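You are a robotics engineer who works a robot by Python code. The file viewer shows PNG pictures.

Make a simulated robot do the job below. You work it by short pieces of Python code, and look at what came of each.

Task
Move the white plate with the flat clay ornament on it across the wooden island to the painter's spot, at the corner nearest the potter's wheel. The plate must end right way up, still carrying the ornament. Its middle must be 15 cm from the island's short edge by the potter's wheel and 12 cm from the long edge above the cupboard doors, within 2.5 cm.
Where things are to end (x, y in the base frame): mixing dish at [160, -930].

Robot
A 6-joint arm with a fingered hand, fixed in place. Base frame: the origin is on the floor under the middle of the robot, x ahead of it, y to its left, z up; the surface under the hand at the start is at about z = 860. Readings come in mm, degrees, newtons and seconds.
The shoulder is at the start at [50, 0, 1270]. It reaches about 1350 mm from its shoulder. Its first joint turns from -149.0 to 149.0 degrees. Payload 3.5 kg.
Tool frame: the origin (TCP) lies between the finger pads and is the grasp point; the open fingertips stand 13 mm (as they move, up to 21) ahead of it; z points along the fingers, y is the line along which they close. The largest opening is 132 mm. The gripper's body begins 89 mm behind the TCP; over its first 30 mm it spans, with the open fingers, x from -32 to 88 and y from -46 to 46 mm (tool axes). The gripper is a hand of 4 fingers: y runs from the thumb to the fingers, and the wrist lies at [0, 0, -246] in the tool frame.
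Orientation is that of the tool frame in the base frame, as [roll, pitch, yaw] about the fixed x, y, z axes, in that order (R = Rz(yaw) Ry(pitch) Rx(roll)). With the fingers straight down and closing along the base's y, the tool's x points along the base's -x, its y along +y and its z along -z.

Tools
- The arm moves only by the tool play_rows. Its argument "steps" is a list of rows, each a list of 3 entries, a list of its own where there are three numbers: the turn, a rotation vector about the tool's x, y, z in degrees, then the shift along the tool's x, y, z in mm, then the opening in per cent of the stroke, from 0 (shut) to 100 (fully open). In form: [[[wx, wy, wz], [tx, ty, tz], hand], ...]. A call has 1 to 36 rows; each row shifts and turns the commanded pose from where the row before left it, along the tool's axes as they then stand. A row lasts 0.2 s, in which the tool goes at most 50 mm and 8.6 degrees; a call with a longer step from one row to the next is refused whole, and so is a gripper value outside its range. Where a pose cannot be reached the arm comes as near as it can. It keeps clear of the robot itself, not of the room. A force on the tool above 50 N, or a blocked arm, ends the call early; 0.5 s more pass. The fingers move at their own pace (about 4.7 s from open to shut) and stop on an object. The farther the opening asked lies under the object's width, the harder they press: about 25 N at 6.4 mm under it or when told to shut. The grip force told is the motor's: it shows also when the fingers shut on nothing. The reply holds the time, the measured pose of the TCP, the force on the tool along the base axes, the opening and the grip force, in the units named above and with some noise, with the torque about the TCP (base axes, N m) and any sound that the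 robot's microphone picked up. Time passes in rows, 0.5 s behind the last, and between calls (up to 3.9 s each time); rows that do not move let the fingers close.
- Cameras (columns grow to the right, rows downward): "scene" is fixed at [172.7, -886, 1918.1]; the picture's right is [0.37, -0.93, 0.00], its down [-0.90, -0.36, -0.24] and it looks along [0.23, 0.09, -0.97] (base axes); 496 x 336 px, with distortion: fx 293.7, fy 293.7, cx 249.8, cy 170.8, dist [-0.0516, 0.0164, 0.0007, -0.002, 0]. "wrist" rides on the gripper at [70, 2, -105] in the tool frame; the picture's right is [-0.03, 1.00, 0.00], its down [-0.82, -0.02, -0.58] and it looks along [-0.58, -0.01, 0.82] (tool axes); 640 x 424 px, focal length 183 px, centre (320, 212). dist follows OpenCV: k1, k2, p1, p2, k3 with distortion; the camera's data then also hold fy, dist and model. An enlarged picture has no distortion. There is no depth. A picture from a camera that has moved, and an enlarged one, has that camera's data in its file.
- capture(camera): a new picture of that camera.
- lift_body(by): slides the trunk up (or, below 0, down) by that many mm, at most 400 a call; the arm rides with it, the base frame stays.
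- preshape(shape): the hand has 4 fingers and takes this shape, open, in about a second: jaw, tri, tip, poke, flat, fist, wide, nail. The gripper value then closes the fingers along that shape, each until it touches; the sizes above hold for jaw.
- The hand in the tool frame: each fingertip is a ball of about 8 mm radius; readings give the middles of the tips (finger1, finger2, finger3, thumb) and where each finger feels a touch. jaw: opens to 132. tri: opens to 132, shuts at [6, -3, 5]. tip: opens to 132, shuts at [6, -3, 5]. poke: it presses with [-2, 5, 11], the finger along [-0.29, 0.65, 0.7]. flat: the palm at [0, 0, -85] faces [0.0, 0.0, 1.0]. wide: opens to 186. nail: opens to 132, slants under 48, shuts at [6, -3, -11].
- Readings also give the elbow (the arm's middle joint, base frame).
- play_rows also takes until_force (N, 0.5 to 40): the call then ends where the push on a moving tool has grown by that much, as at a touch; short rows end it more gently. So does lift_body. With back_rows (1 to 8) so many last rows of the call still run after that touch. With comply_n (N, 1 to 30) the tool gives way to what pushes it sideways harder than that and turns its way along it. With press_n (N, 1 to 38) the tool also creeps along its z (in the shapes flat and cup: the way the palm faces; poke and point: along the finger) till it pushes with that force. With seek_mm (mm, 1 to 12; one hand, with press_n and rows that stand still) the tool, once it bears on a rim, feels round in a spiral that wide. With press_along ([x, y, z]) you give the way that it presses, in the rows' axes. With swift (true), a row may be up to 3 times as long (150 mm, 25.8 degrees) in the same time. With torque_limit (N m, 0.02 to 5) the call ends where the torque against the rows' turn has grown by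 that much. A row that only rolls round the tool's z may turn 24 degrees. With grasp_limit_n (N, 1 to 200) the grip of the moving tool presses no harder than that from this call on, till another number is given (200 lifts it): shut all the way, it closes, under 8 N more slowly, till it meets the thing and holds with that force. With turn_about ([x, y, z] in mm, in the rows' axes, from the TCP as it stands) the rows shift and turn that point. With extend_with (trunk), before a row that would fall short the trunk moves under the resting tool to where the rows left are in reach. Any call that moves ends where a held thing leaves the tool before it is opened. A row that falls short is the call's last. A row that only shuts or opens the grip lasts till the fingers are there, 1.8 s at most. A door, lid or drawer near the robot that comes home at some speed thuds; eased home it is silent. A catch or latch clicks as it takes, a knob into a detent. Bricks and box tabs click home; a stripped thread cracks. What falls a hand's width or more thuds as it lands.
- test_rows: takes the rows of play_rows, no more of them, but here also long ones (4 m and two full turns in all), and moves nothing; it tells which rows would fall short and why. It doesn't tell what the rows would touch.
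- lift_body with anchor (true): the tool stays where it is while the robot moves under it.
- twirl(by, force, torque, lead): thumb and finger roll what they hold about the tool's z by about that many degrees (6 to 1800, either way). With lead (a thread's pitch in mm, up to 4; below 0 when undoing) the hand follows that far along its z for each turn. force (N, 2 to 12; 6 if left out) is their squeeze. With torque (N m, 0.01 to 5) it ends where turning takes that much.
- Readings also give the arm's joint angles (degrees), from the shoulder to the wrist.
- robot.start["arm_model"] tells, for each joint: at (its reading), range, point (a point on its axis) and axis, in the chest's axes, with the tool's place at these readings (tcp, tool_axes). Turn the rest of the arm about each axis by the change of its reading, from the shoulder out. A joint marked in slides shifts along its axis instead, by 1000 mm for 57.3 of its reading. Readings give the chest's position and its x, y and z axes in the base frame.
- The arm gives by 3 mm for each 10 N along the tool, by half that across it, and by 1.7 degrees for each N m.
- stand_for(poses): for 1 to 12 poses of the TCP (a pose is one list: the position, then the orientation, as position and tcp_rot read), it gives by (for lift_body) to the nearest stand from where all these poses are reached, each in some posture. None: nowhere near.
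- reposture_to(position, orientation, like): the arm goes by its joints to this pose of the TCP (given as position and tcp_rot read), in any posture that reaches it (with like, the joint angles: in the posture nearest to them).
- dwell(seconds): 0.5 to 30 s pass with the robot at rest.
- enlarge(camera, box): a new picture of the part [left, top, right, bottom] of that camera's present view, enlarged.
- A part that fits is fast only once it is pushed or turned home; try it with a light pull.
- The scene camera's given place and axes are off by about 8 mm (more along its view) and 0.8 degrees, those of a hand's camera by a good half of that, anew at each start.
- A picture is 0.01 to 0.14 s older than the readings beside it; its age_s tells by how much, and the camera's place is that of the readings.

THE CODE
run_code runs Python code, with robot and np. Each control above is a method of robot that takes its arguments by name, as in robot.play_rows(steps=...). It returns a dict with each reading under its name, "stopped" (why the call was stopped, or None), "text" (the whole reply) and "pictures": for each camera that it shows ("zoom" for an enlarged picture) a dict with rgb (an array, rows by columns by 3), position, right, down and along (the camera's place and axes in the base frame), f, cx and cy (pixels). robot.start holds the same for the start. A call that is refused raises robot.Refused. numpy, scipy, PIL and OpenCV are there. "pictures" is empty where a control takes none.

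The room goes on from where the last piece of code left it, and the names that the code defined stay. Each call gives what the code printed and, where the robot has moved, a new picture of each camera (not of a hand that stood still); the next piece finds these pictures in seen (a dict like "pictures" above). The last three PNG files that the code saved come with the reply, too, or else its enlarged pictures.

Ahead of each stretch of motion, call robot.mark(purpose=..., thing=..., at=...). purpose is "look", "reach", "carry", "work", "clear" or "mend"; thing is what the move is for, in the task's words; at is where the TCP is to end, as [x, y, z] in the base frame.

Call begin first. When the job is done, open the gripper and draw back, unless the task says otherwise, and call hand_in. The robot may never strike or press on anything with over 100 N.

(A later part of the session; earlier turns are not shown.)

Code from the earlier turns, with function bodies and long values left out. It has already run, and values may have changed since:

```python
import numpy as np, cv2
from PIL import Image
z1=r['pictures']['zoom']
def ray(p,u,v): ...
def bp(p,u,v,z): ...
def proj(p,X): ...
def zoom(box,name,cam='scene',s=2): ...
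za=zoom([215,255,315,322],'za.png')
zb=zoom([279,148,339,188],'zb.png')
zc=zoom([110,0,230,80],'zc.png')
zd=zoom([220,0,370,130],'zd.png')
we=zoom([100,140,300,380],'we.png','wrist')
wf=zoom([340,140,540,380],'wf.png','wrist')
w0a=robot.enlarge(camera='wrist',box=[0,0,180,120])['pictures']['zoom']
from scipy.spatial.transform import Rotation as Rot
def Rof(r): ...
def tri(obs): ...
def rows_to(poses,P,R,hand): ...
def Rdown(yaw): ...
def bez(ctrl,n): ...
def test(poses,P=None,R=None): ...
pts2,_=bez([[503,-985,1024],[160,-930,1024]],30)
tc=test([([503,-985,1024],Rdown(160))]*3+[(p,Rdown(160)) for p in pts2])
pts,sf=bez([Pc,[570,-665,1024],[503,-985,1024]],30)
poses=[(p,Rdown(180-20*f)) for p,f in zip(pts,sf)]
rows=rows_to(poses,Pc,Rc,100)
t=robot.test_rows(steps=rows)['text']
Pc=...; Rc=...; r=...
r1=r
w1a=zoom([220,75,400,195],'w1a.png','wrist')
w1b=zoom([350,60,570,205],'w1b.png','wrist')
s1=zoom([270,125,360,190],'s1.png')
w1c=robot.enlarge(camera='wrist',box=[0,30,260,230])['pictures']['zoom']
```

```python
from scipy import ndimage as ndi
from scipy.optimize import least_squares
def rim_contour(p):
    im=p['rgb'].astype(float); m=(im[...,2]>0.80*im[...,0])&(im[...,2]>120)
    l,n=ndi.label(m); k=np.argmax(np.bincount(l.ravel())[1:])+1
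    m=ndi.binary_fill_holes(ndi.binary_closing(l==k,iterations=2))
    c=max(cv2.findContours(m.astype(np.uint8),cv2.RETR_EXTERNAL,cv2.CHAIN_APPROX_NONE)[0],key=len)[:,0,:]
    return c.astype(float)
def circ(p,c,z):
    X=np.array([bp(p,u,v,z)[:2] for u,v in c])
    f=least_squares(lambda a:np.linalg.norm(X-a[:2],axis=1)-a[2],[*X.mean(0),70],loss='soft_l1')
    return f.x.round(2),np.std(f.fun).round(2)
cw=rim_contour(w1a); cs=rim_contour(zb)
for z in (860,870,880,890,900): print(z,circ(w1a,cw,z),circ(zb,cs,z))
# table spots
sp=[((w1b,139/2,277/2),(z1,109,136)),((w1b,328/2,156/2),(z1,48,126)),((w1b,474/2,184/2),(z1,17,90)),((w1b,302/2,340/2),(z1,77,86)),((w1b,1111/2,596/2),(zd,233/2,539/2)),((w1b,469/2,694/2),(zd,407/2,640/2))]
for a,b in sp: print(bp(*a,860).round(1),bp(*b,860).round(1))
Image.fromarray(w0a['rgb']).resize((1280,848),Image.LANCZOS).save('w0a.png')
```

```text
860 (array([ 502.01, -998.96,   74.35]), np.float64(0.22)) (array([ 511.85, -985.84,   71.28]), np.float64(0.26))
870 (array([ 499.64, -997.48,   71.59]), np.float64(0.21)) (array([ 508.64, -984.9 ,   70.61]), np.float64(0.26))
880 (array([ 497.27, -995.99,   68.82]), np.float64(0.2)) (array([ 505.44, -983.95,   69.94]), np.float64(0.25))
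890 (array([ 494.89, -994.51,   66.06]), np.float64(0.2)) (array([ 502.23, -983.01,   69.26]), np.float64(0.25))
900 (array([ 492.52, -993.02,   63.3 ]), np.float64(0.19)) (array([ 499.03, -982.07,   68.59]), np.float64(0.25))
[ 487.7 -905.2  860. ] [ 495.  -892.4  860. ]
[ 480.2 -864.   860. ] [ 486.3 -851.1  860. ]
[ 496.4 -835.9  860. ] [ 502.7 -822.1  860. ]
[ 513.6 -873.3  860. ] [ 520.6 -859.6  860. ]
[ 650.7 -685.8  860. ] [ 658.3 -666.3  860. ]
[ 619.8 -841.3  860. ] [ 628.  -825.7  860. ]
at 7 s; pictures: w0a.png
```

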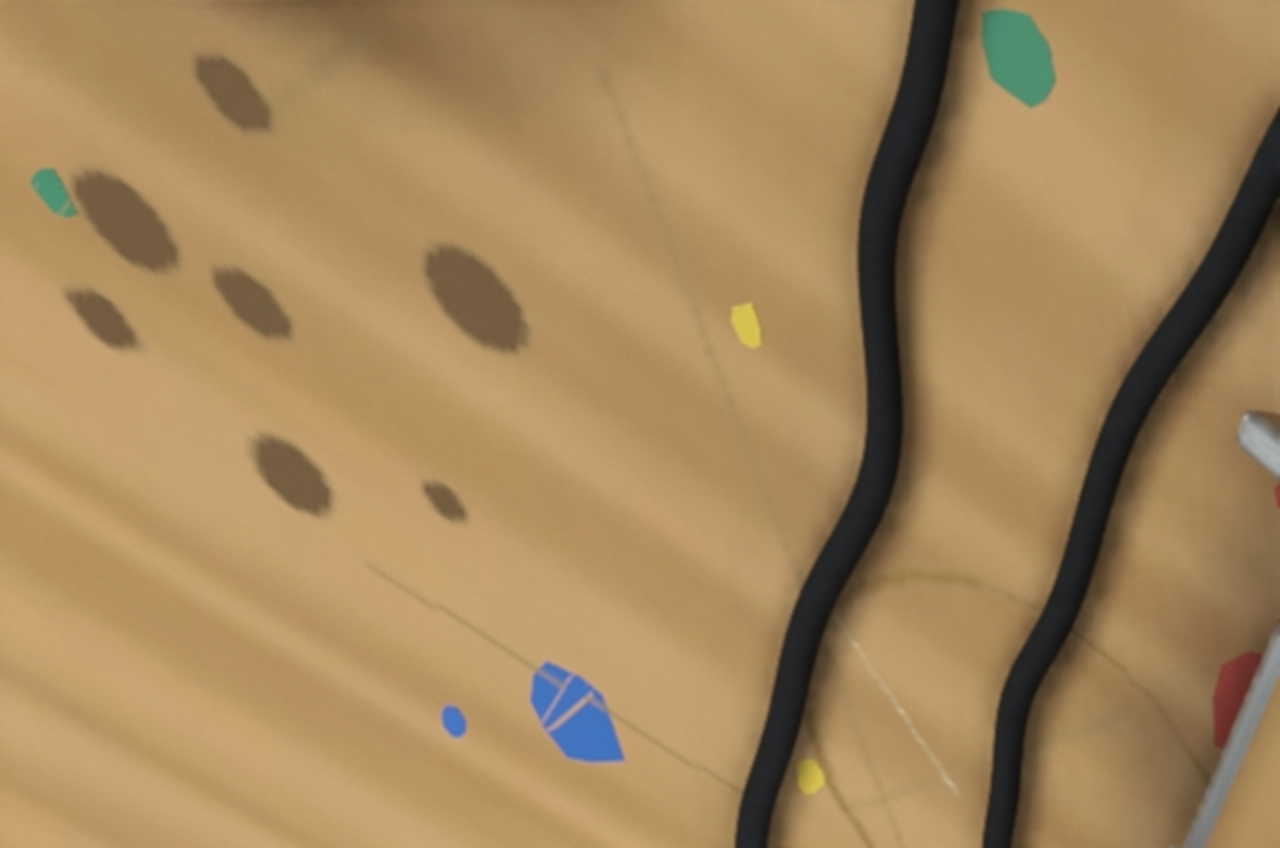

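```python
def cen(p,u,v,rad=22):
    im=p['rgb'].astype(float); u0,v0=int(round(u)),int(round(v))
    x0,y0=max(u0-rad,0),max(v0-rad,0); sub=im[y0:v0+rad+1,x0:u0+rad+1]
    c=im[v0-1:v0+2,u0-1:u0+2].reshape(-1,3).mean(0); bg=np.median(sub.reshape(-1,3),0)
    m=np.linalg.norm(sub-c,axis=2)<np.linalg.norm(sub-bg,axis=2)
    l,n=ndi.label(m); k=l[v0-y0,u0-x0]
    if k==0: return u,v
    yy,xx=ndi.center_of_mass(l==k); q=(xx+x0,yy+y0)
    return q if np.hypot(q[0]-u,q[1]-v)<2.5 else (u,v)
def O(p,u,v,s=2): return (p,*cen(p,u/s,v/s))
spots=[
 [O(w1b,139,277),O(z1,109,136,1)],[O(w1b,328,156),O(z1,48,126,1)],[O(w1b,474,184),O(z1,17,90,1)],[O(w1b,302,340),O(z1,77,86,1)],
 [O(w1b,469,694),O(zd,407,640)],
 [(w1b,1111/2,596/2),O(zd,233,539),(w0a,576/2,714/2)],
 [O(w1b,1011,627),O(w0a,454,721)],
 [O(w1b,1056,498),O(w0a,291,474),O(zd,176,588)],
 [O(w1b,1158,481),O(w0a,444,501)],
 [O(w1b,1018,440),O(w0a,103,319)],
 [O(w1b,1144,394),O(w0a,252,302)],
]
for s_ in spots: print(tri(s_),[bp(*o,860)[:2].round(1) for o in s_])
Image.fromarray(w1c['rgb']).resize((1280,848),Image.LANCZOS).save('w1c.png')
ze=zoom([320,195,410,255],'ze.png')
```

```text
(array([ 499.1, -895.4,  827.1]), array([6.3, 6.3])) [array([ 487.5, -905.4]), array([ 494.8, -892.1])]
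(array([ 489.5, -851.8,  832.5]), array([5.6, 5.6])) [array([ 480. , -864.2]), array([ 486.8, -850.5])]
(array([ 507.3, -821. ,  830.6]), array([4.7, 4.7])) [array([ 496.3, -836.1]), array([ 502.9, -821.7])]
(array([ 530. , -858.9,  818.2]), array([4.5, 4.5])) [array([ 513.6, -873.3]), array([ 520.9, -859.2])]
(array([ 646.6, -823.3,  818.4]), array([0.8, 0.8])) [array([ 619.4, -841.7]), array([ 627.9, -825.3])]
(array([ 655.7, -674.3,  859.2]), array([7.5, 8.5, 4.3])) [array([ 650.7, -685.8]), array([ 658.3, -666. ]), array([ 654.1, -679.3])]
(array([ 653.9, -705. ,  856.9]), array([0.7, 0.7])) [array([ 650.7, -708. ]), array([ 654.4, -701.9])]
(array([ 616. , -671.9,  861.4]), array([27.4, 17.5, 35.6])) [array([ 616.6, -705.5]), array([ 620.2, -699.5]), array([ 602.7, -638.7])]
(array([ 623.3, -680.5,  856.9]), array([0.7, 0.7])) [array([ 620.4, -683.7]), array([ 624.1, -677.5])]
(array([ 599.9, -714.7,  857. ]), array([0.6, 0.6])) [array([ 597.5, -717.3]), array([ 600.9, -711.4])]
(array([ 598.7, -689.9,  857. ]), array([0.6, 0.6])) [array([ 596.3, -692.9]), array([ 599.7, -686.8])]
at 7 s; pictures: w1c.png, ze.png
```

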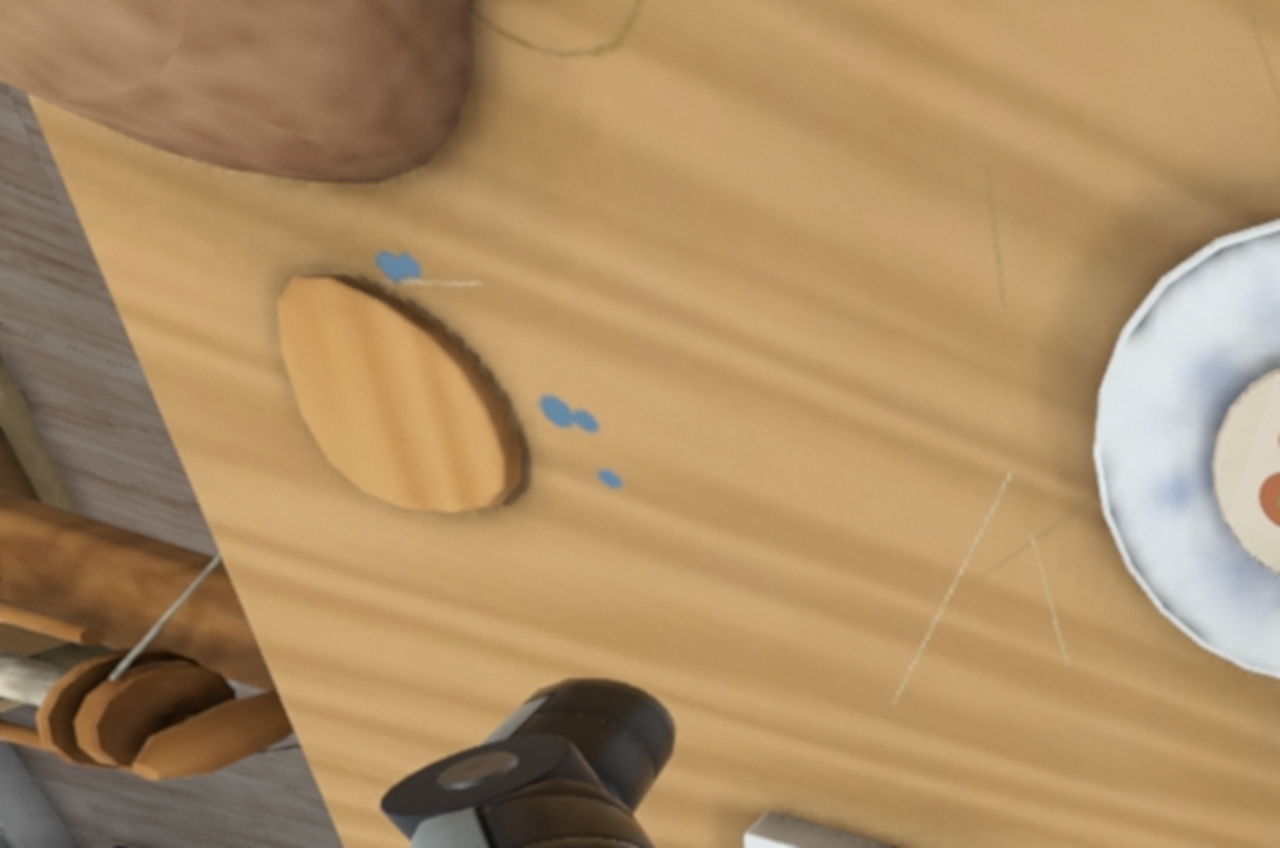

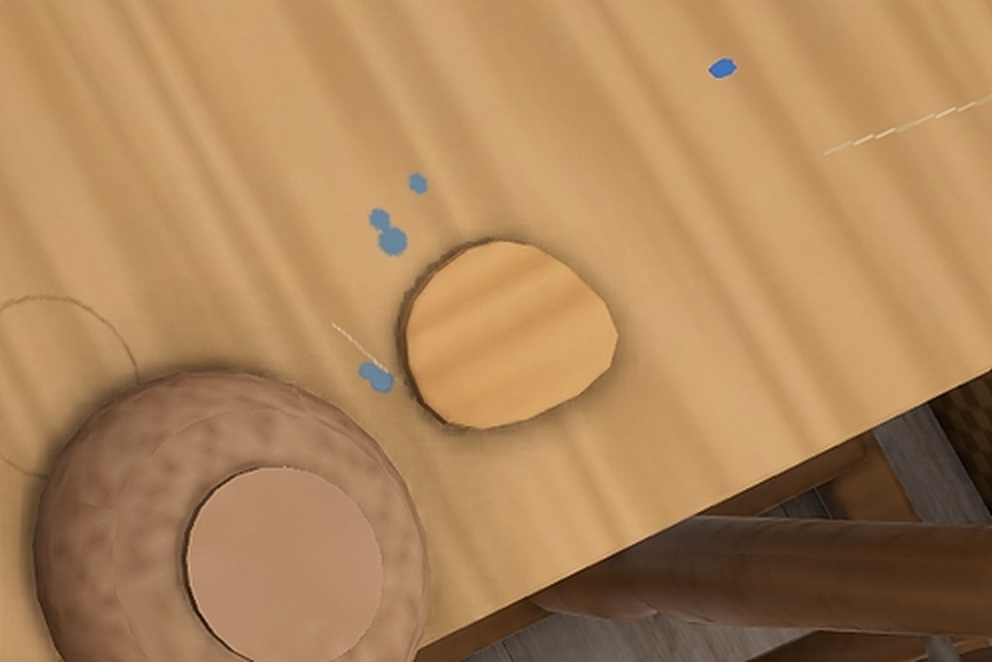

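```python
spots[7]=spots[7][:2]
spots+= [[O(w1c,610,479),O(ze,418,183)],[O(w1c,398,266),O(ze,377,377)]]
robot.mark(purpose='reach',thing='white plate with the clay ornament',at=[498,-995,870])
r=robot.lift_body(by=-100); print(r['text']); r2=r
Pc=Pc+[0,0,-100]
w2a=zoom([150,50,480,270],'w2a.png','wrist')
w2b=zoom([380,50,640,222],'w2b.png','wrist')
s2=zoom([265,130,355,195],'s2.png')
```

```text
time_s: 9.0
position: [503.4, -983.9, 922.9]
tcp_rot: [-179.7, 0.1, 160.1]
contact_force: [-0.5, 0.5, 0.6]
moment: [-0.01, 0.02, 0.02]
gripper_width: 185.5
grasp_force: 0.0
shape: wide
fingertips: [[18.2, 102.0, -12.0], [-17.3, 102.7, -12.1], [-17.9, -101.5, -12.4], [17.7, -100.6, -14.3]]
joint angles: [65.3, 0.0, 16.7, 17.8, 0.0, -89.8, -135.4]
elbow: [460.7, -894.9, 1170.7]
trunk travel left (down, up): [-835.0, 135.0]
chest position: [-0.1, -0.1, 1170.3]
chest axes: [[1.0, 0.0, 0.0], [0.0, 1.0, -0.0001], [0.0, 0.0001, 1.0]]
at 9 s; pictures: scene, wrist, w2a.png, w2b.png, s2.png
```

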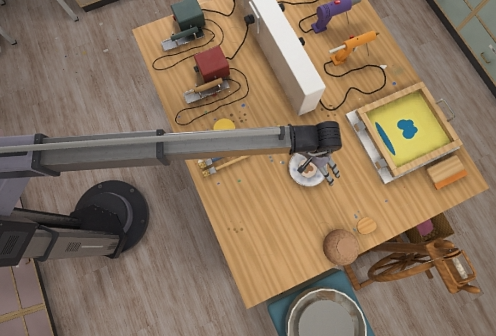

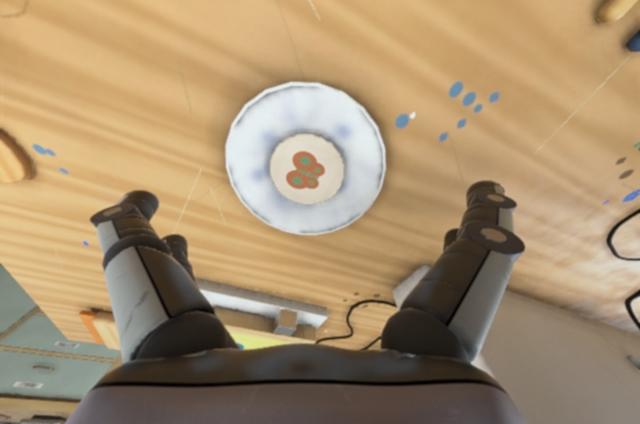

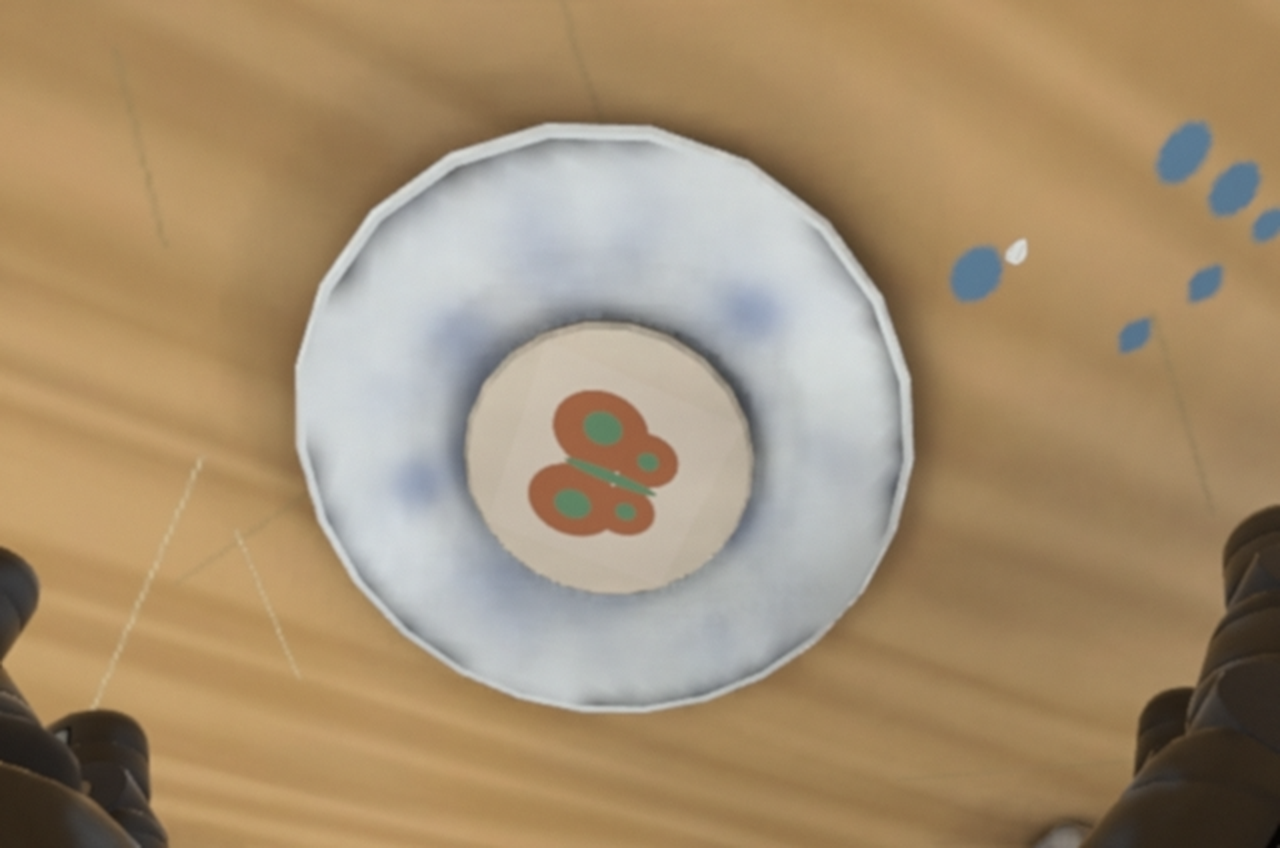

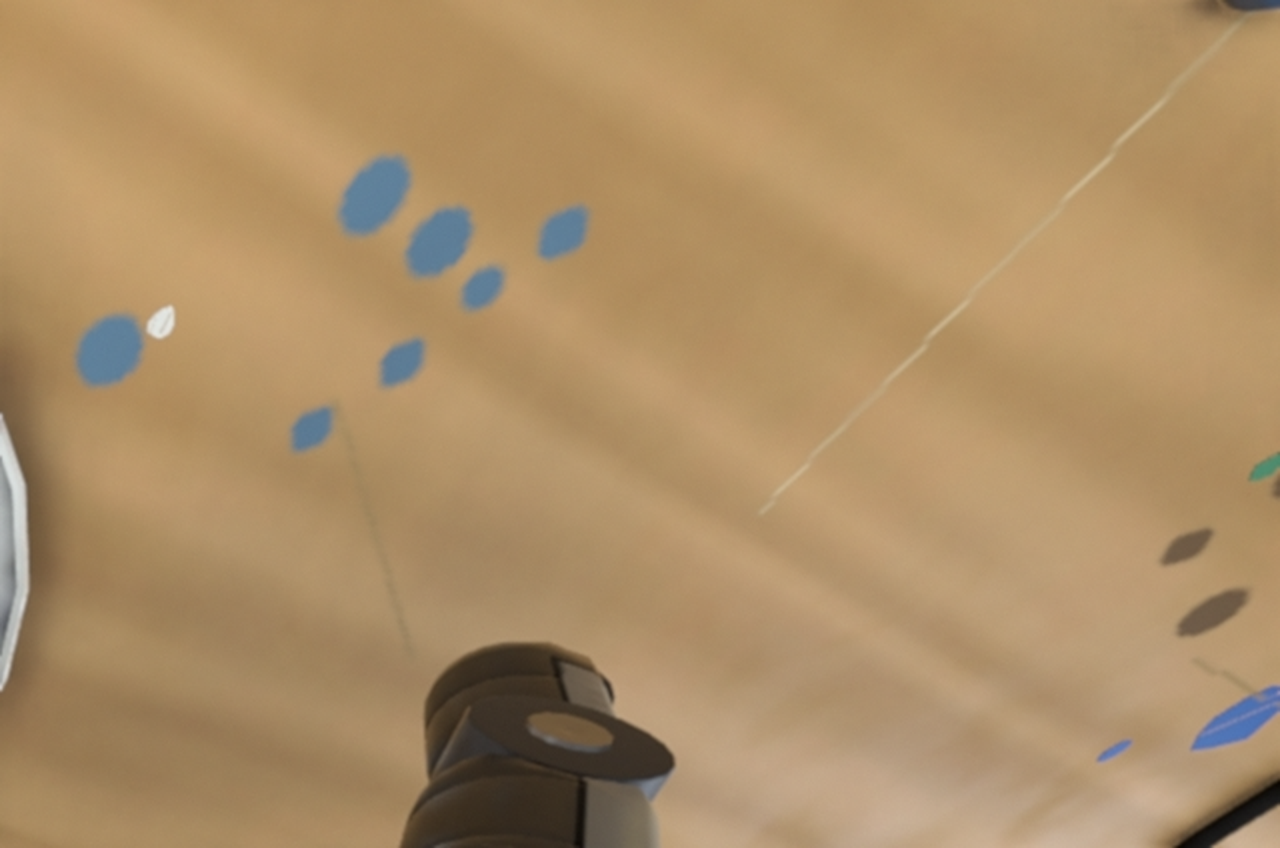

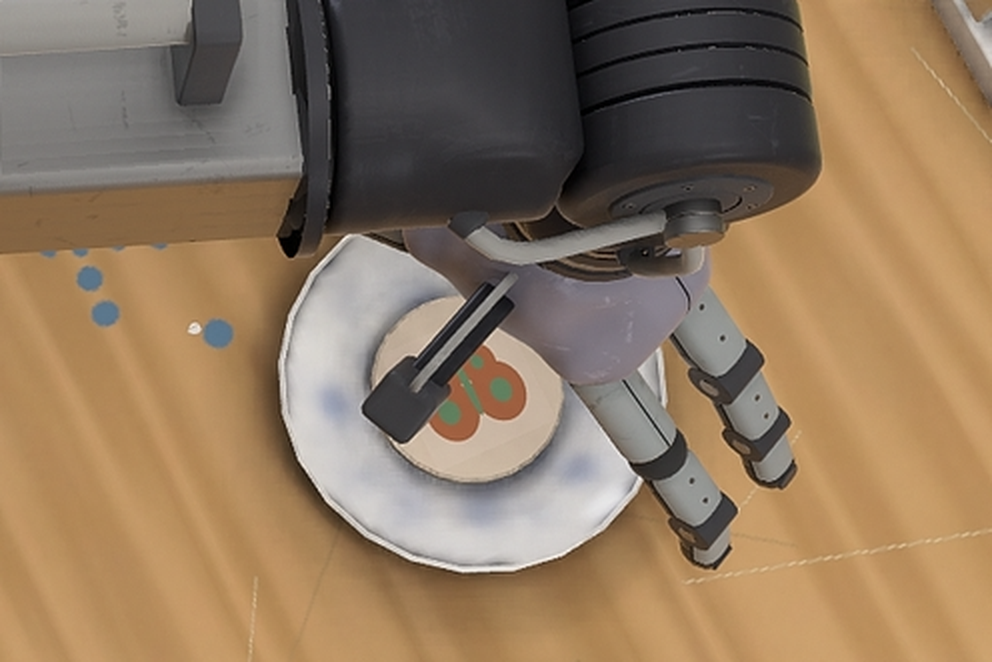

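```python
w2c=robot.enlarge(camera='wrist',box=[0,120,200,260])['pictures']['zoom']
for i,uv in ((0,(109,350)),(1,(374,195)),(2,(563,232)),(3,(311,429)),(6,(1114,750)),(7,(1212,612)),(9,(1186,547))): spots[i].append(O(w2b,*uv))
X=bp(*spots[11][0],857); uv=proj(w2c,X); print(uv)
im=w2c['rgb'].astype(int); m=im[...,2]>im[...,0]; l,n=ndi.label(m); cs_=[ndi.center_of_mass(l==k)[::-1] for k in range(1,n+1) if (l==k).sum()>20]
q=min(cs_,key=lambda c:np.hypot(*(np.array(c)-uv))); print(q); spots[11].append((w2c,*q))
cw2=rim_contour(w2a)
orn=[[O(w1a,642,420),O(w2a,603,428),O(zb,524,335)],[O(w1a,602,523),O(w2a,573,503),O(zb,440,372)]]
def tipsw(r,T=None):
    T=np.array(r['fingertips']) if T is None else np.array(T)
    return T@Rof(r['tcp_rot']).T+r['position']
TJ=[[18,74,5],[-18,74,5],[-18,-74,5],[18,-74,5]]
TW=[[18,101.7,-12.5],[-18,101.7,-12.5],[-18,-101.5,-12.5],[18,-101,-13.5]]
t0=tipsw(robot.start,TJ); t1=tipsw(r1,TW); t2=tipsw(r2,TW)
tipobs=[(zc,t0[0],(339/2,346/2),1.5),(zc,t0[2],(681/2,386/2),1.5),(zc,t0[3],(648/2,453/2),1.5),
        (s1,t1[2],(820/2,447/2),1.5),(s1,t1[3],(747/2,535/2),1.5),(s2,t2[2],(773/2,468/2),1.5),(s2,t2[3],(707/2,549/2),1.5),
        (wf,t0[0],(578/2,150/2),1.5),(wf,t0[1],(527/2,297/2),1.5),(we,t0[2],(720/2,313/2),1.5),(we,t0[3],(656/2,167/2),1.5)]
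def iswrist(p): return p['position'][2]<1800
def corr(p,x):
    d=x[6:12] if iswrist(p) else x[:6]
    M=np.stack([p['right'],p['down'],p['along']],1); M2=M@Rot.from_rotvec(d[3:],degrees=True).as_matrix()
    q=dict(p); q['position']=p['position']+M@d[:3]; q['right'],q['down'],q['along']=M2.T; return q
def bpv(p,c,z):
    d=np.outer((c[:,0]-p['cx'])/p['f'],p['right'])+np.outer((c[:,1]-p['cy'])/p['f'],p['down'])+p['along']
    return p['position']+d*((z-p['position'][2])/d[:,2])[:,None]
def res(x):
    out=[x[:3]/[6,6,10],x[3:6]/0.6,x[6:9]/[3,3,5],x[9:12]/0.35]
    zt=x[12]
    for s_ in spots:
        P=np.array([bp(corr(o[0],x),o[1],o[2],zt)[:2] for o in s_]); out.append((P-P.mean(0)).ravel()/0.7)
    for s_ in orn:
        P=np.array([bp(corr(o[0],x),o[1],o[2],x[17])[:2] for o in s_]); out.append((P-P.mean(0)).ravel()/0.7)
    for p,c in ((w1a,cw),(w2a,cw2),(zb,cs)):
        c=c[::len(c)//16]; P=bpv(corr(p,x),c,x[15])[:,:2]; out.append((np.linalg.norm(P-x[13:15],axis=1)-x[16])/0.7)
    for p,X,uv,sg in tipobs:
        q=corr(p,x); out.append((proj(q,X)-uv)*((X-q['position'])@q['along'])/q['f']/sg)
    return np.concatenate(out)
f=least_squares(res,np.r_[np.zeros(12),857,498,-995,878,70,868]); xs=f.x
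sd=np.sqrt(np.diag(np.linalg.inv(f.jac.T@f.jac)))
print(xs.round(2)); print(sd.round(2)); print(f.cost, f.fun[-22:].round(1))
print('corner',bp(corr(za,xs),319/2,529/2,xs[12]))
for z in (870,875,880,885): print(z,circ(w1a,cw,z),circ(w2a,cw2,z))
```

```text
[191.4407876  150.94180089]
(np.float64(193.28625954198472), np.float64(154.15648854961833))
[-5.5500e+00 -6.7500e+00  5.0300e+00 -8.0000e-01  3.8000e-01  7.4000e-01
  4.2000e+00 -3.0000e+00 -5.3900e+00  4.0000e-02  3.3000e-01  5.0000e-02
  8.6034e+02  4.9499e+02 -9.8898e+02  8.7935e+02  6.9450e+01  9.1423e+02]
[3.92 3.72 1.39 0.2  0.21 0.07 0.56 0.65 1.14 0.11 0.08 0.04 1.14 0.77
 0.54 1.32 0.22 3.66]
548.3433749331325 [ 0.6  0.1 -0.2 -0.8 -0.  -0.7 -1.1 -0.4 -0.6 -0.9 -1.1 -0.8 -0.7 -1.5
 -0.9 -0.6 -0.5 -0.6 -1.6 -0.6 -1.4 -0.2]
corner [ -36.02886684 -952.72657044  860.34328993]
870 (array([ 499.64, -997.48,   71.59]), np.float64(0.21)) (array([ 501.15, -998.22,   72.34]), np.float64(0.24))
875 (array([ 498.45, -996.73,   70.21]), np.float64(0.21)) (array([ 499.18, -996.99,   70.05]), np.float64(0.23))
880 (array([ 497.27, -995.99,   68.82]), np.float64(0.2)) (array([ 497.21, -995.76,   67.76]), np.float64(0.23))
885 (array([ 496.08, -995.25,   67.44]), np.float64(0.2)) (array([ 495.24, -994.53,   65.47]), np.float64(0.22))
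at 9 s; pictures: 075_zoom.png
```

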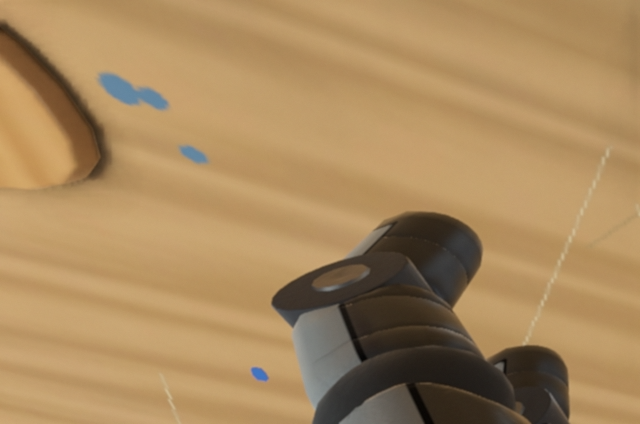

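```python
np.set_printoptions(suppress=True,linewidth=160)
orn[0][2],orn[1][2]=orn[1][2],orn[0][2]
f=least_squares(res,np.r_[np.zeros(12),857,498,-995,878,70,868]); xs=f.x
sd=np.sqrt(np.diag(np.linalg.inv(f.jac.T@f.jac)))
print(xs.round(2)); print(sd.round(2)); print(f.cost, f.fun.round(1))
print('corner',bp(corr(za,xs),319/2,529/2,xs[12]))
```

```text
[  -8.23   -4.42    3.96   -0.67    0.55    0.71    5.12   -4.34   -4.97   -0.37    0.16   -0.01  859.33  495.88 -989.43  878.11   69.76  870.38]
[4.   3.8  1.4  0.2  0.21 0.07 0.57 0.66 1.14 0.11 0.08 0.04 1.14 0.78 0.55 1.32 0.22 3.68]
25.490085422540027 [-1.4 -0.7  0.4 -1.1  0.9  1.2  1.7 -1.4 -1.  -1.1  0.5 -0.  -0.2  0.1  0.2  0.2 -0.  -0.4 -0.3  0.1  0.3  0.3 -0.  -0.5 -0.2  0.2  0.2  0.4 -0.  -0.6 -0.1
  0.2  0.1  0.2 -0.  -0.5  0.4  0.2 -0.4 -0.2  0.6  0.7 -0.3 -0.6 -0.4 -0.1  0.3  0.9 -0.2 -0.2 -0.1 -0.7  0.1  0.7  0.1  0.2 -0.2 -0.8  0.   0.3 -0.  -0.3
  0.1  0.6  0.1  0.4 -0.2 -1.  -0.   0.1  0.  -0.1 -0.3 -0.2  0.1  0.5  0.2 -0.3 -0.2 -0.2  0.2  0.2  0.   0.  -0.  -0.1  0.   0.1  0.  -0.  -0.1 -0.   0.
  0.   0.8  0.   0.1  0.1  0.1  0.5  0.2 -0.1  0.4  0.2  0.3  0.   0.1  0.7  0.1  0.   0.5  0.4 -0.  -0.3  0.2  0.3 -0.2 -0.3 -0.1  0.2 -0.  -0.4 -0.8 -0.3
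 -0.4 -0.6 -0.4 -0.3  0.2 -0.1  0.2  0.5 -0.  -0.3 -0.3 -0.1 -0.1 -0.3  0.1 -0.3 -0.1 -0.8 -0.  -0.2  0.6  0.7  0.3 -0.1 -0.5  0.1 -0.5 -1.5 -0.6 -1.  -1.1
 -1.7 -0.8 -1.3 -1.6 -1.  -0.4 -0.7 -0.3 -1.9 -0.5 -1.8 -0. ]
corner [ -36.26740924 -953.27221247  859.32808102]
at 9 s; pictures: none, as the robot has not moved
```

```python
def totool(p,r):
    R=Rof(r['tcp_rot']); q=dict(p); q['position']=R.T@(p['position']-r['position'])
    for k in ('right','down','along'): q[k]=R.T@p[k]
    return q
def onx(p,u,v,x):
    d=ray(p,u,v); return (p['position']+d*(x-p['position'][0])/d[0]).round(1)
for xx in (np.zeros(18),xs):
    a=totool(corr(wf,xx),robot.start); b=totool(corr(we,xx),robot.start); print(a['position'].round(1))
    print('jaw tip',onx(a,578/2,150/2,18),onx(b,656/2,167/2,18),onx(a,527/2,297/2,-18),onx(b,720/2,313/2,-18))
    print('jaw distal joint',onx(a,633/2,159/2,27.5),onx(b,585/2,181/2,27.5),onx(b,676/2,351/2,-8.5),'mid',onx(a,683/2,286/2,29))
    a=totool(corr(w2b,xx),r2); b=totool(corr(w2c,xx),r2)
    print('wide distal joint',onx(a,570/2,731/2,27.5),onx(b,341,277,27.5))
    print('scene: ',tri([(totool(corr(s2,xs),r2),686/2,534/2),(b,341,277)]))
```

```text
[  68.2    2.7 -104.2]
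jaw tip [18.  62.6 -5.3] [ 18.  -69.   -4.2] [-18.   64.9  -0.3] [-18.  -71.6  -0.7]
jaw distal joint [ 27.5  57.1 -27.1] [ 27.5 -63.3 -26.8] [ -8.5 -66.7 -22.1] mid [ 29.   46.2 -55.9]
wide distal joint [ 27.5  73.  -39.7] [ 27.5 -86.3 -43.2]
scene:  (array([ 25.9, -93.1, -38.2]), array([1.5, 1.5]))
[  74.5    8.  -105.8]
jaw tip [18.  74.9  3.8] [ 18.  -71.2   4.8] [-18.   74.7   4.2] [-18.  -70.6   3.9]
jaw distal joint [ 27.5  70.4 -18.1] [ 27.5 -66.8 -17.9] [ -8.5 -66.2 -18.1] mid [ 29.   58.3 -50.4]
wide distal joint [ 27.5  89.  -32.4] [ 27.5 -92.7 -36.4]
scene:  (array([ 26.8, -93.7, -35.7]), array([0.2, 0.2]))
at 9 s; pictures: none, as the robot has not moved
```

```python
robot.mark(purpose='reach',thing='white plate with the clay ornament',at=[495,-991,874])
d=np.array([495,-991,0])-np.array([503.5,-984,0])
poses=[(Pc+d*f,Rc) for f in (0.2,0.55,0.85,1.0)]
r=robot.play_rows(steps=rows_to(poses,Pc,Rc,[96,92,88,85])); Pc=poses[-1][0]; print(r['text'])
r=robot.lift_body(by=-48,until_force=5); print(r['text']); r3=r
w3a=zoom([130,60,510,312],'w3a.png','wrist')
s3=zoom([265,135,355,200],'s3.png')
```

```text
time_s: 10.2
position: [495.0, -991.7, 923.2]
tcp_rot: [-179.7, 0.1, 160.1]
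contact_force: [0.8, -0.3, 0.3]
moment: [0.01, -0.03, -0.04]
gripper_width: 160.7
grasp_force: 0.2
shape: wide
fingertips: [[17.6, 89.0, -3.3], [-18.0, 89.3, -4.0], [-17.8, -88.9, -3.2], [18.1, -86.5, -2.5]]
joint angles: [65.8, 0.0, 16.8, 17.9, 0.0, -89.8, -135.9]
elbow: [453.7, -898.8, 1167.7]
joints allow a turn about the tool's z of: [300.0, -30.0]
trunk travel left (down, up): [-835.0, 135.0]
chest position: [-0.1, -0.2, 1170.3]
chest axes: [[1.0, 0.0, 0.0], [0.0, 1.0, 0.0], [0.0, 0.0, 1.0]]
time_s: 13.6
position: [494.0, -990.9, 875.2]
tcp_rot: [-179.7, 0.0, 160.1]
contact_force: [0.3, 0.2, 1.4]
moment: [0.01, 0.02, 0.02]
gripper_width: 156.6
grasp_force: 0.0
shape: wide
fingertips: [[17.9, 87.2, -3.4], [-18.4, 87.1, -2.8], [-17.8, -87.2, -2.2], [18.1, -86.5, -2.5]]
joint angles: [65.8, 0.0, 16.8, 17.9, 0.0, -89.8, -135.9]
elbow: [454.4, -900.7, 1120.5]
trunk travel left (down, up): [-787.0, 183.0]
chest position: [0.8, -0.5, 1123.5]
chest axes: [[1.0, 0.0, 0.0], [0.0, 1.0, 0.0], [0.0, 0.0, 1.0]]
at 14 s; pictures: scene, wrist, w3a.png, s3.png
```

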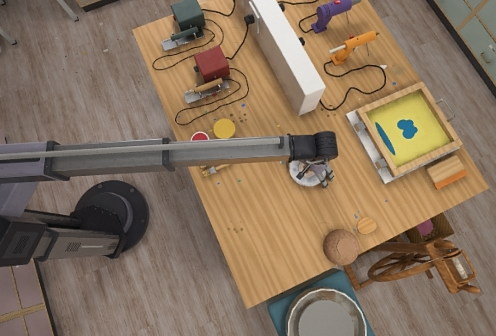

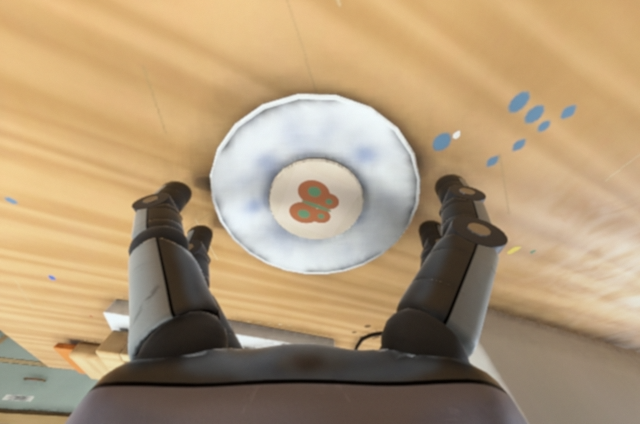

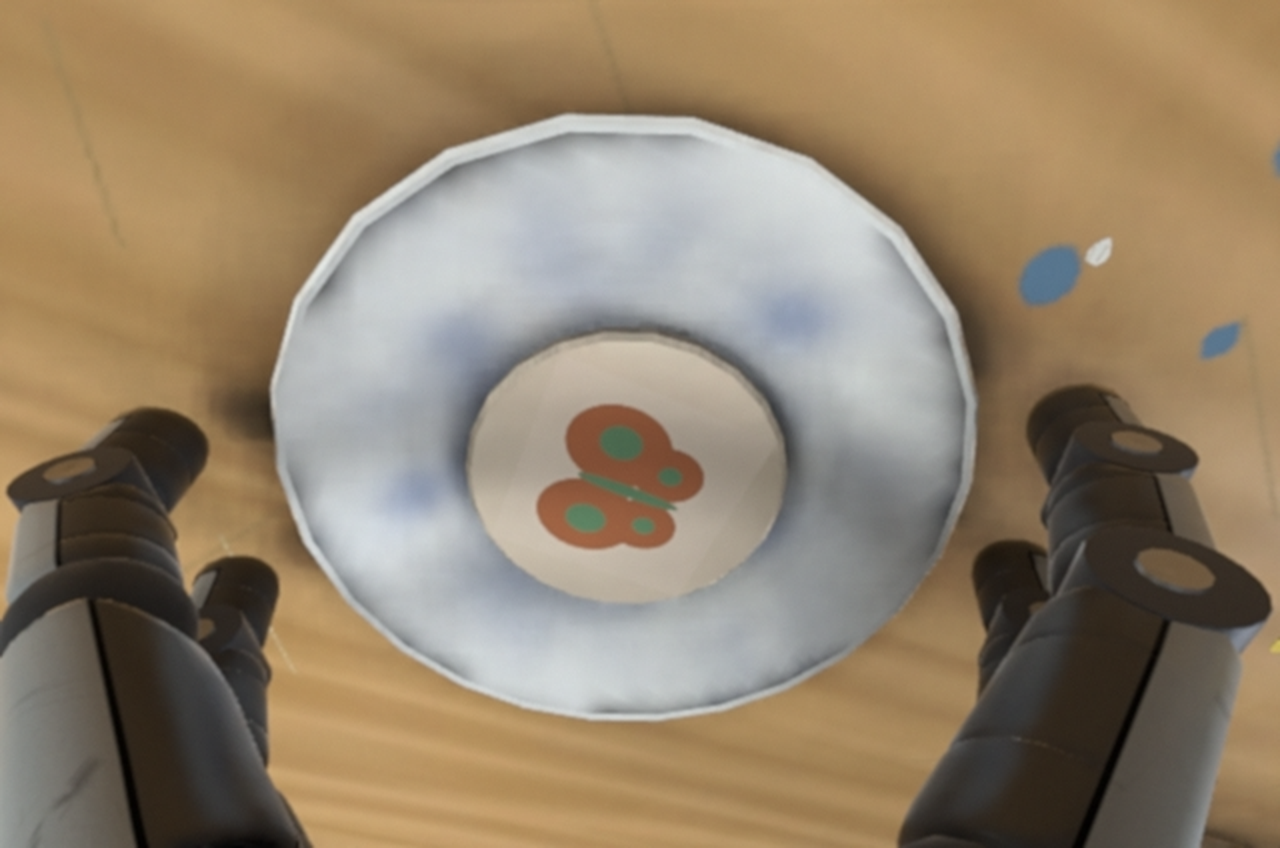

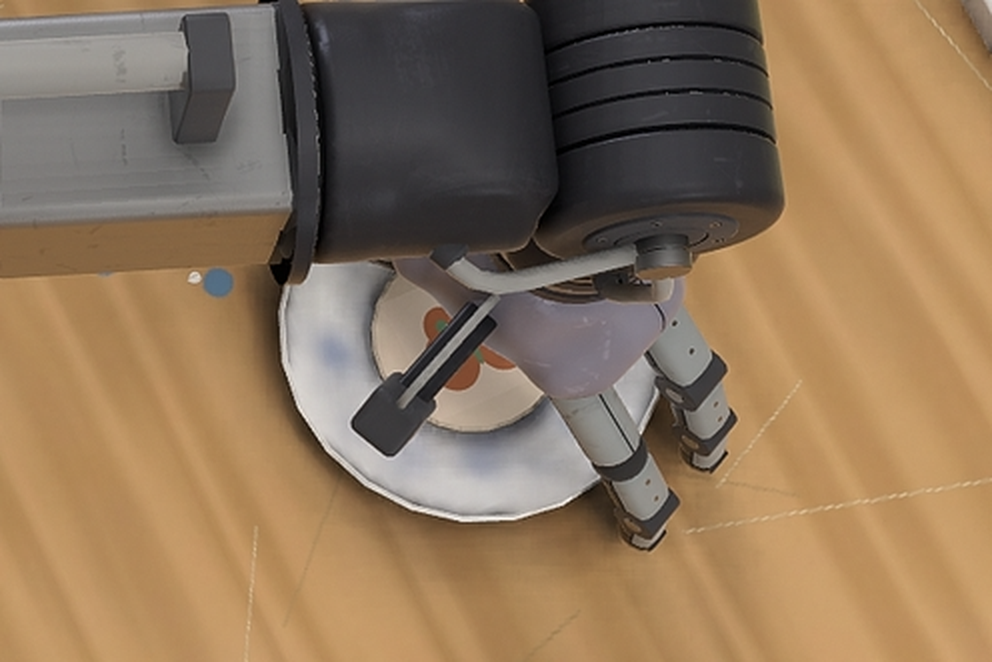

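```python
def rim_contour2(p):
    im=p['rgb'].astype(float); m=(im[...,2]>0.85*im[...,0])&(im[...,2]>95)
    l,n=ndi.label(m); 
    best=None
    for k in np.argsort(-np.bincount(l.ravel())[1:])[:5]+1:
        cy,cx=ndi.center_of_mass(l==k)
        if abs(cx-im.shape[1]/2)<100: best=k;break
    m=ndi.binary_fill_holes(ndi.binary_closing(l==best,iterations=2))
    return max(cv2.findContours(m.astype(np.uint8),cv2.RETR_EXTERNAL,cv2.CHAIN_APPROX_NONE)[0],key=len)[:,0,:].astype(float)
c3=rim_contour2(w3a); a=totool(corr(w3a,xs),r3)
for z in (-6,-4,-2,0): print(z,circ(a,c3,z))
print([onx(a,u/2,v/2,x) for u,v,x in ((1076,428,18),(1011,572,-18),(242,590,-18),(158,450,18))])
print(onx(a,1136/2,442/2,27.5),onx(a,70/2,469/2,27.5))
```

```text
-6 (array([ 1.25,  1.77, 68.12]), np.float64(0.34))
-4 (array([-0.19,  1.68, 69.46]), np.float64(0.35))
-2 (array([-1.64,  1.6 , 70.8 ]), np.float64(0.36))
0 (array([-3.08,  1.51, 72.14]), np.float64(0.36))
[array([18. , 86.8, -5.4]), array([-18. ,  86.6,  -5.2]), array([-18. , -84.8,  -5.9]), array([ 18. , -86.3,  -5.8])]
[ 27.5  79.4 -27.2] [ 27.5 -80.9 -28.1]
at 14 s; pictures: none, as the robot has not moved
```

```python
r=robot.play_rows(steps=[[[0,0,0],[0,0,0],64]]*3,grasp_limit_n=15); print(r['text']); r4=r
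w4a=zoom([130,60,510,312],'w4a.png','wrist')
s4=zoom([265,135,355,200],'s4.png')
```

```text
time_s: 15.2
position: [494.6, -990.5, 876.2]
tcp_rot: [-179.7, 0.1, 160.1]
contact_force: [1.8, 1.0, 2.9]
mean force: [1.02, 0.51, 1.68]
moment: [-0.03, 0.03, -0.02]
gripper_width: 127.5
grasp_force: 14.9
shape: wide
fingertips: [[17.7, 72.3, 4.6], [-17.5, 71.6, 5.0], [-17.9, -72.4, 4.9], [18.4, -73.2, 3.7]]
touch: [[18.0, 67.4, -2.0], [-16.2, 65.7, -2.3], [-15.3, -67.5, -1.7], [16.7, -68.2, -2.3]]
joint angles: [65.8, 0.0, 16.8, 17.9, 0.0, -89.7, -135.9]
elbow: [454.4, -900.7, 1120.5]
joints allow a turn about the tool's z of: [300.0, -30.0]
trunk travel left (down, up): [-787.0, 183.0]
chest position: [0.8, -0.1, 1123.6]
chest axes: [[1.0, 0.0, 0.0], [0.0, 1.0, -0.0004], [0.0, 0.0004, 1.0]]
at 15 s; pictures: scene, wrist, w4a.png, s4.png
```

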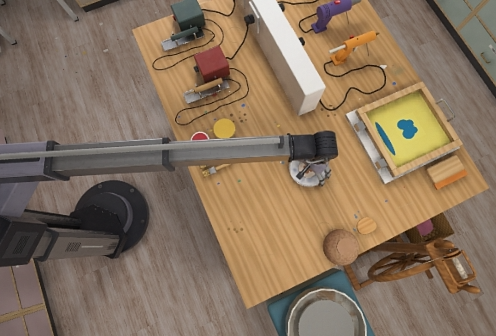

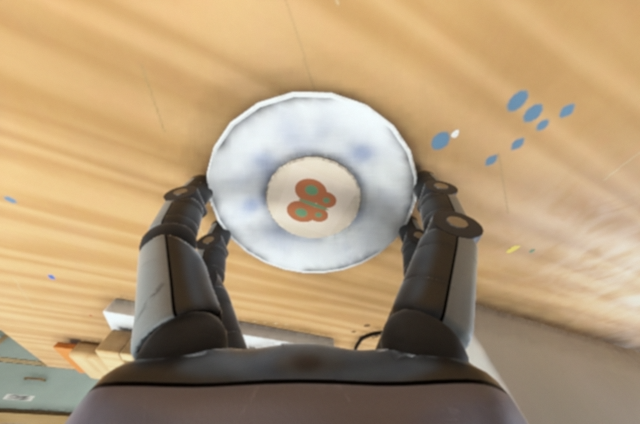

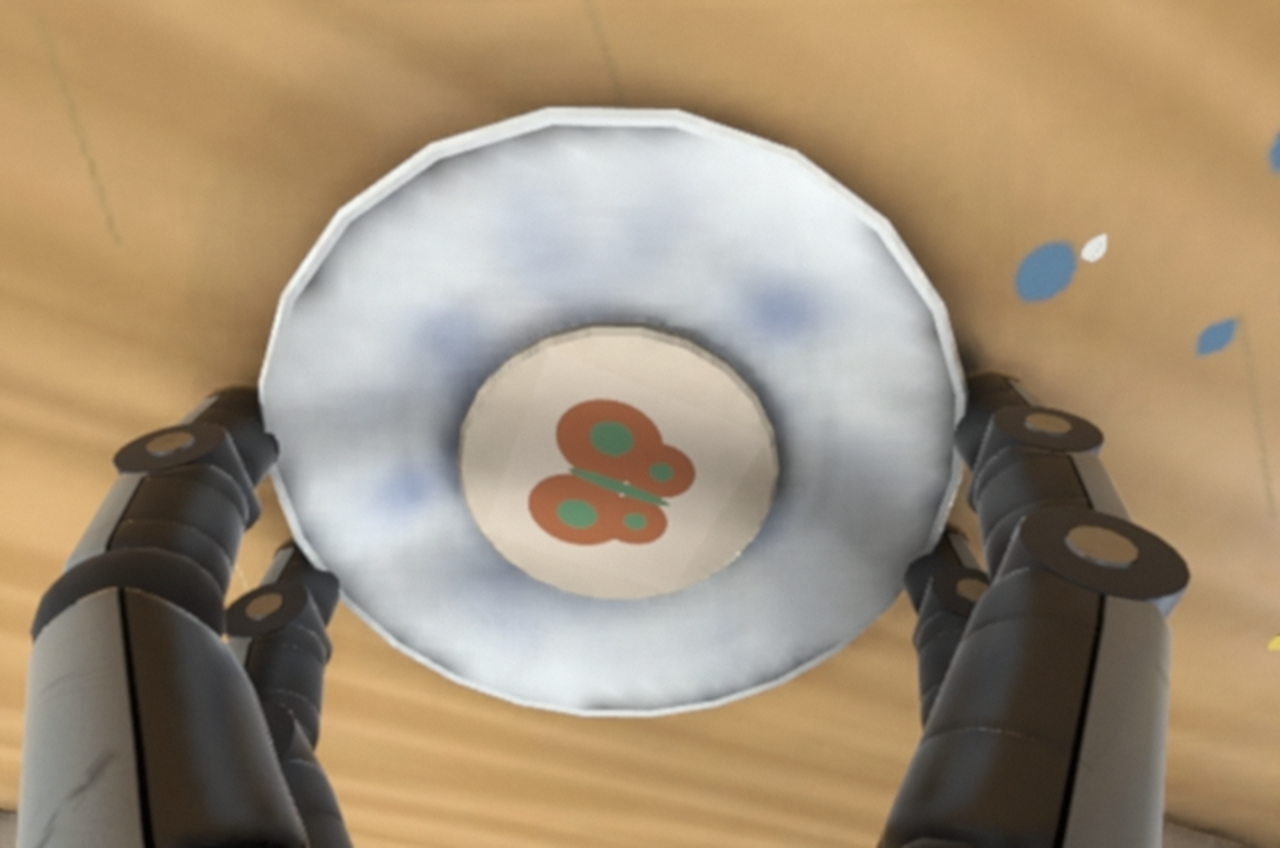

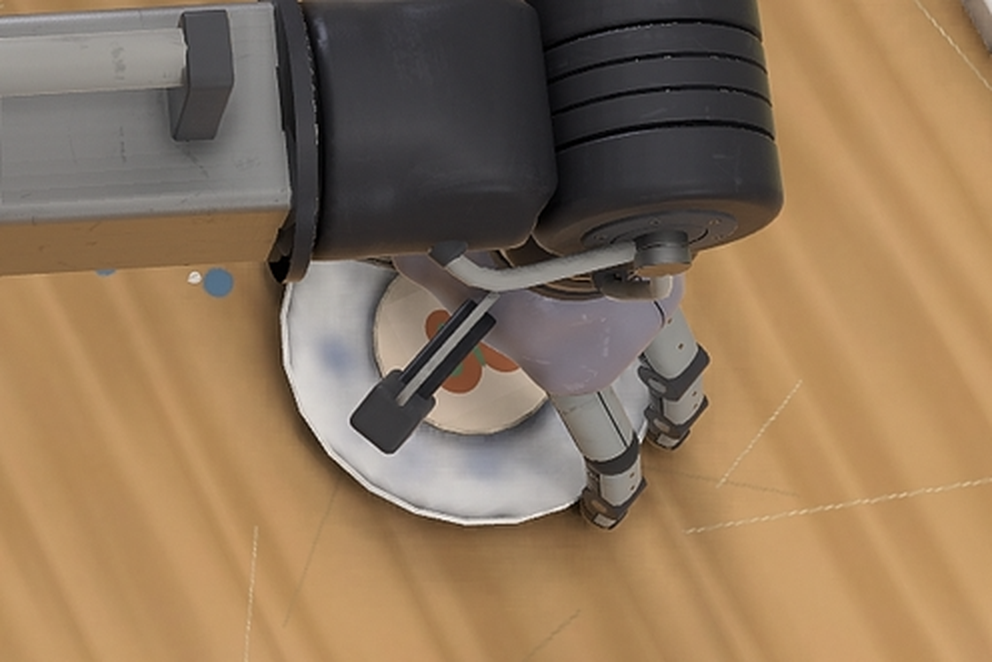

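```python
robot.mark(purpose='carry',thing='white plate with the clay ornament',at=[160,-930,876])
r=robot.lift_body(by=25); print(r['text']); r5=r
w5a=zoom([130,60,510,312],'w5a.png','wrist')
c5=rim_contour2(w5a); a=totool(corr(w5a,xs),r5)
for z in (-4,-2): print(z,circ(a,c5,z))
# edges of the island from the corrected scene camera
A=bp(corr(za,xs),319/2,529/2,xs[12])[:2]; B=bp(corr(zc,xs),193/2,246/2,xs[12])[:2]; C=bp(corr(ze,xs),992/2,370/2,xs[12])[:2]
eL=(B-A)/np.linalg.norm(B-A); eS=(C-A)/np.linalg.norm(C-A); print(A,B,eL,eS,eL@eS,'target',A+150*eL+120*eS)
```

```text
time_s: 16.2
position: [494.7, -992.2, 902.1]
tcp_rot: [-179.7, 0.0, 160.1]
contact_force: [-0.5, 0.0, -2.1]
moment: [-0.01, 0.01, 0.0]
gripper_width: 127.4
grasp_force: 14.7
shape: wide
fingertips: [[17.7, 72.3, 4.6], [-18.5, 70.7, 4.6], [-17.9, -72.4, 4.9], [18.4, -73.2, 3.7]]
touch: [[18.4, 66.6, -1.5], [-16.7, 66.1, -1.6], [-16.0, -69.0, -1.3], [16.5, -68.9, -1.1]]
joint angles: [65.9, 0.0, 16.8, 17.9, 0.0, -89.8, -135.9]
elbow: [452.4, -900.4, 1144.2]
trunk travel left (down, up): [-812.0, 158.0]
chest position: [0.8, 0.2, 1147.3]
chest axes: [[1.0, 0.0, -0.0001], [0.0, 1.0, 0.0002], [0.0001, -0.0002, 1.0]]
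-4 (array([ 3.16,  0.91, 67.22]), np.float64(1.33))
-2 (array([ 1.77,  0.78, 68.55]), np.float64(1.36))
[ -36.26740924 -953.27221247] [ 813.04373898 -108.17265935] [0.70886216 0.70534703] [ 0.70502013 -0.70918729] -0.00046105657719473574 target [ 154.66433084 -932.57263287]
at 16 s; pictures: scene, wrist, w5a.png
```

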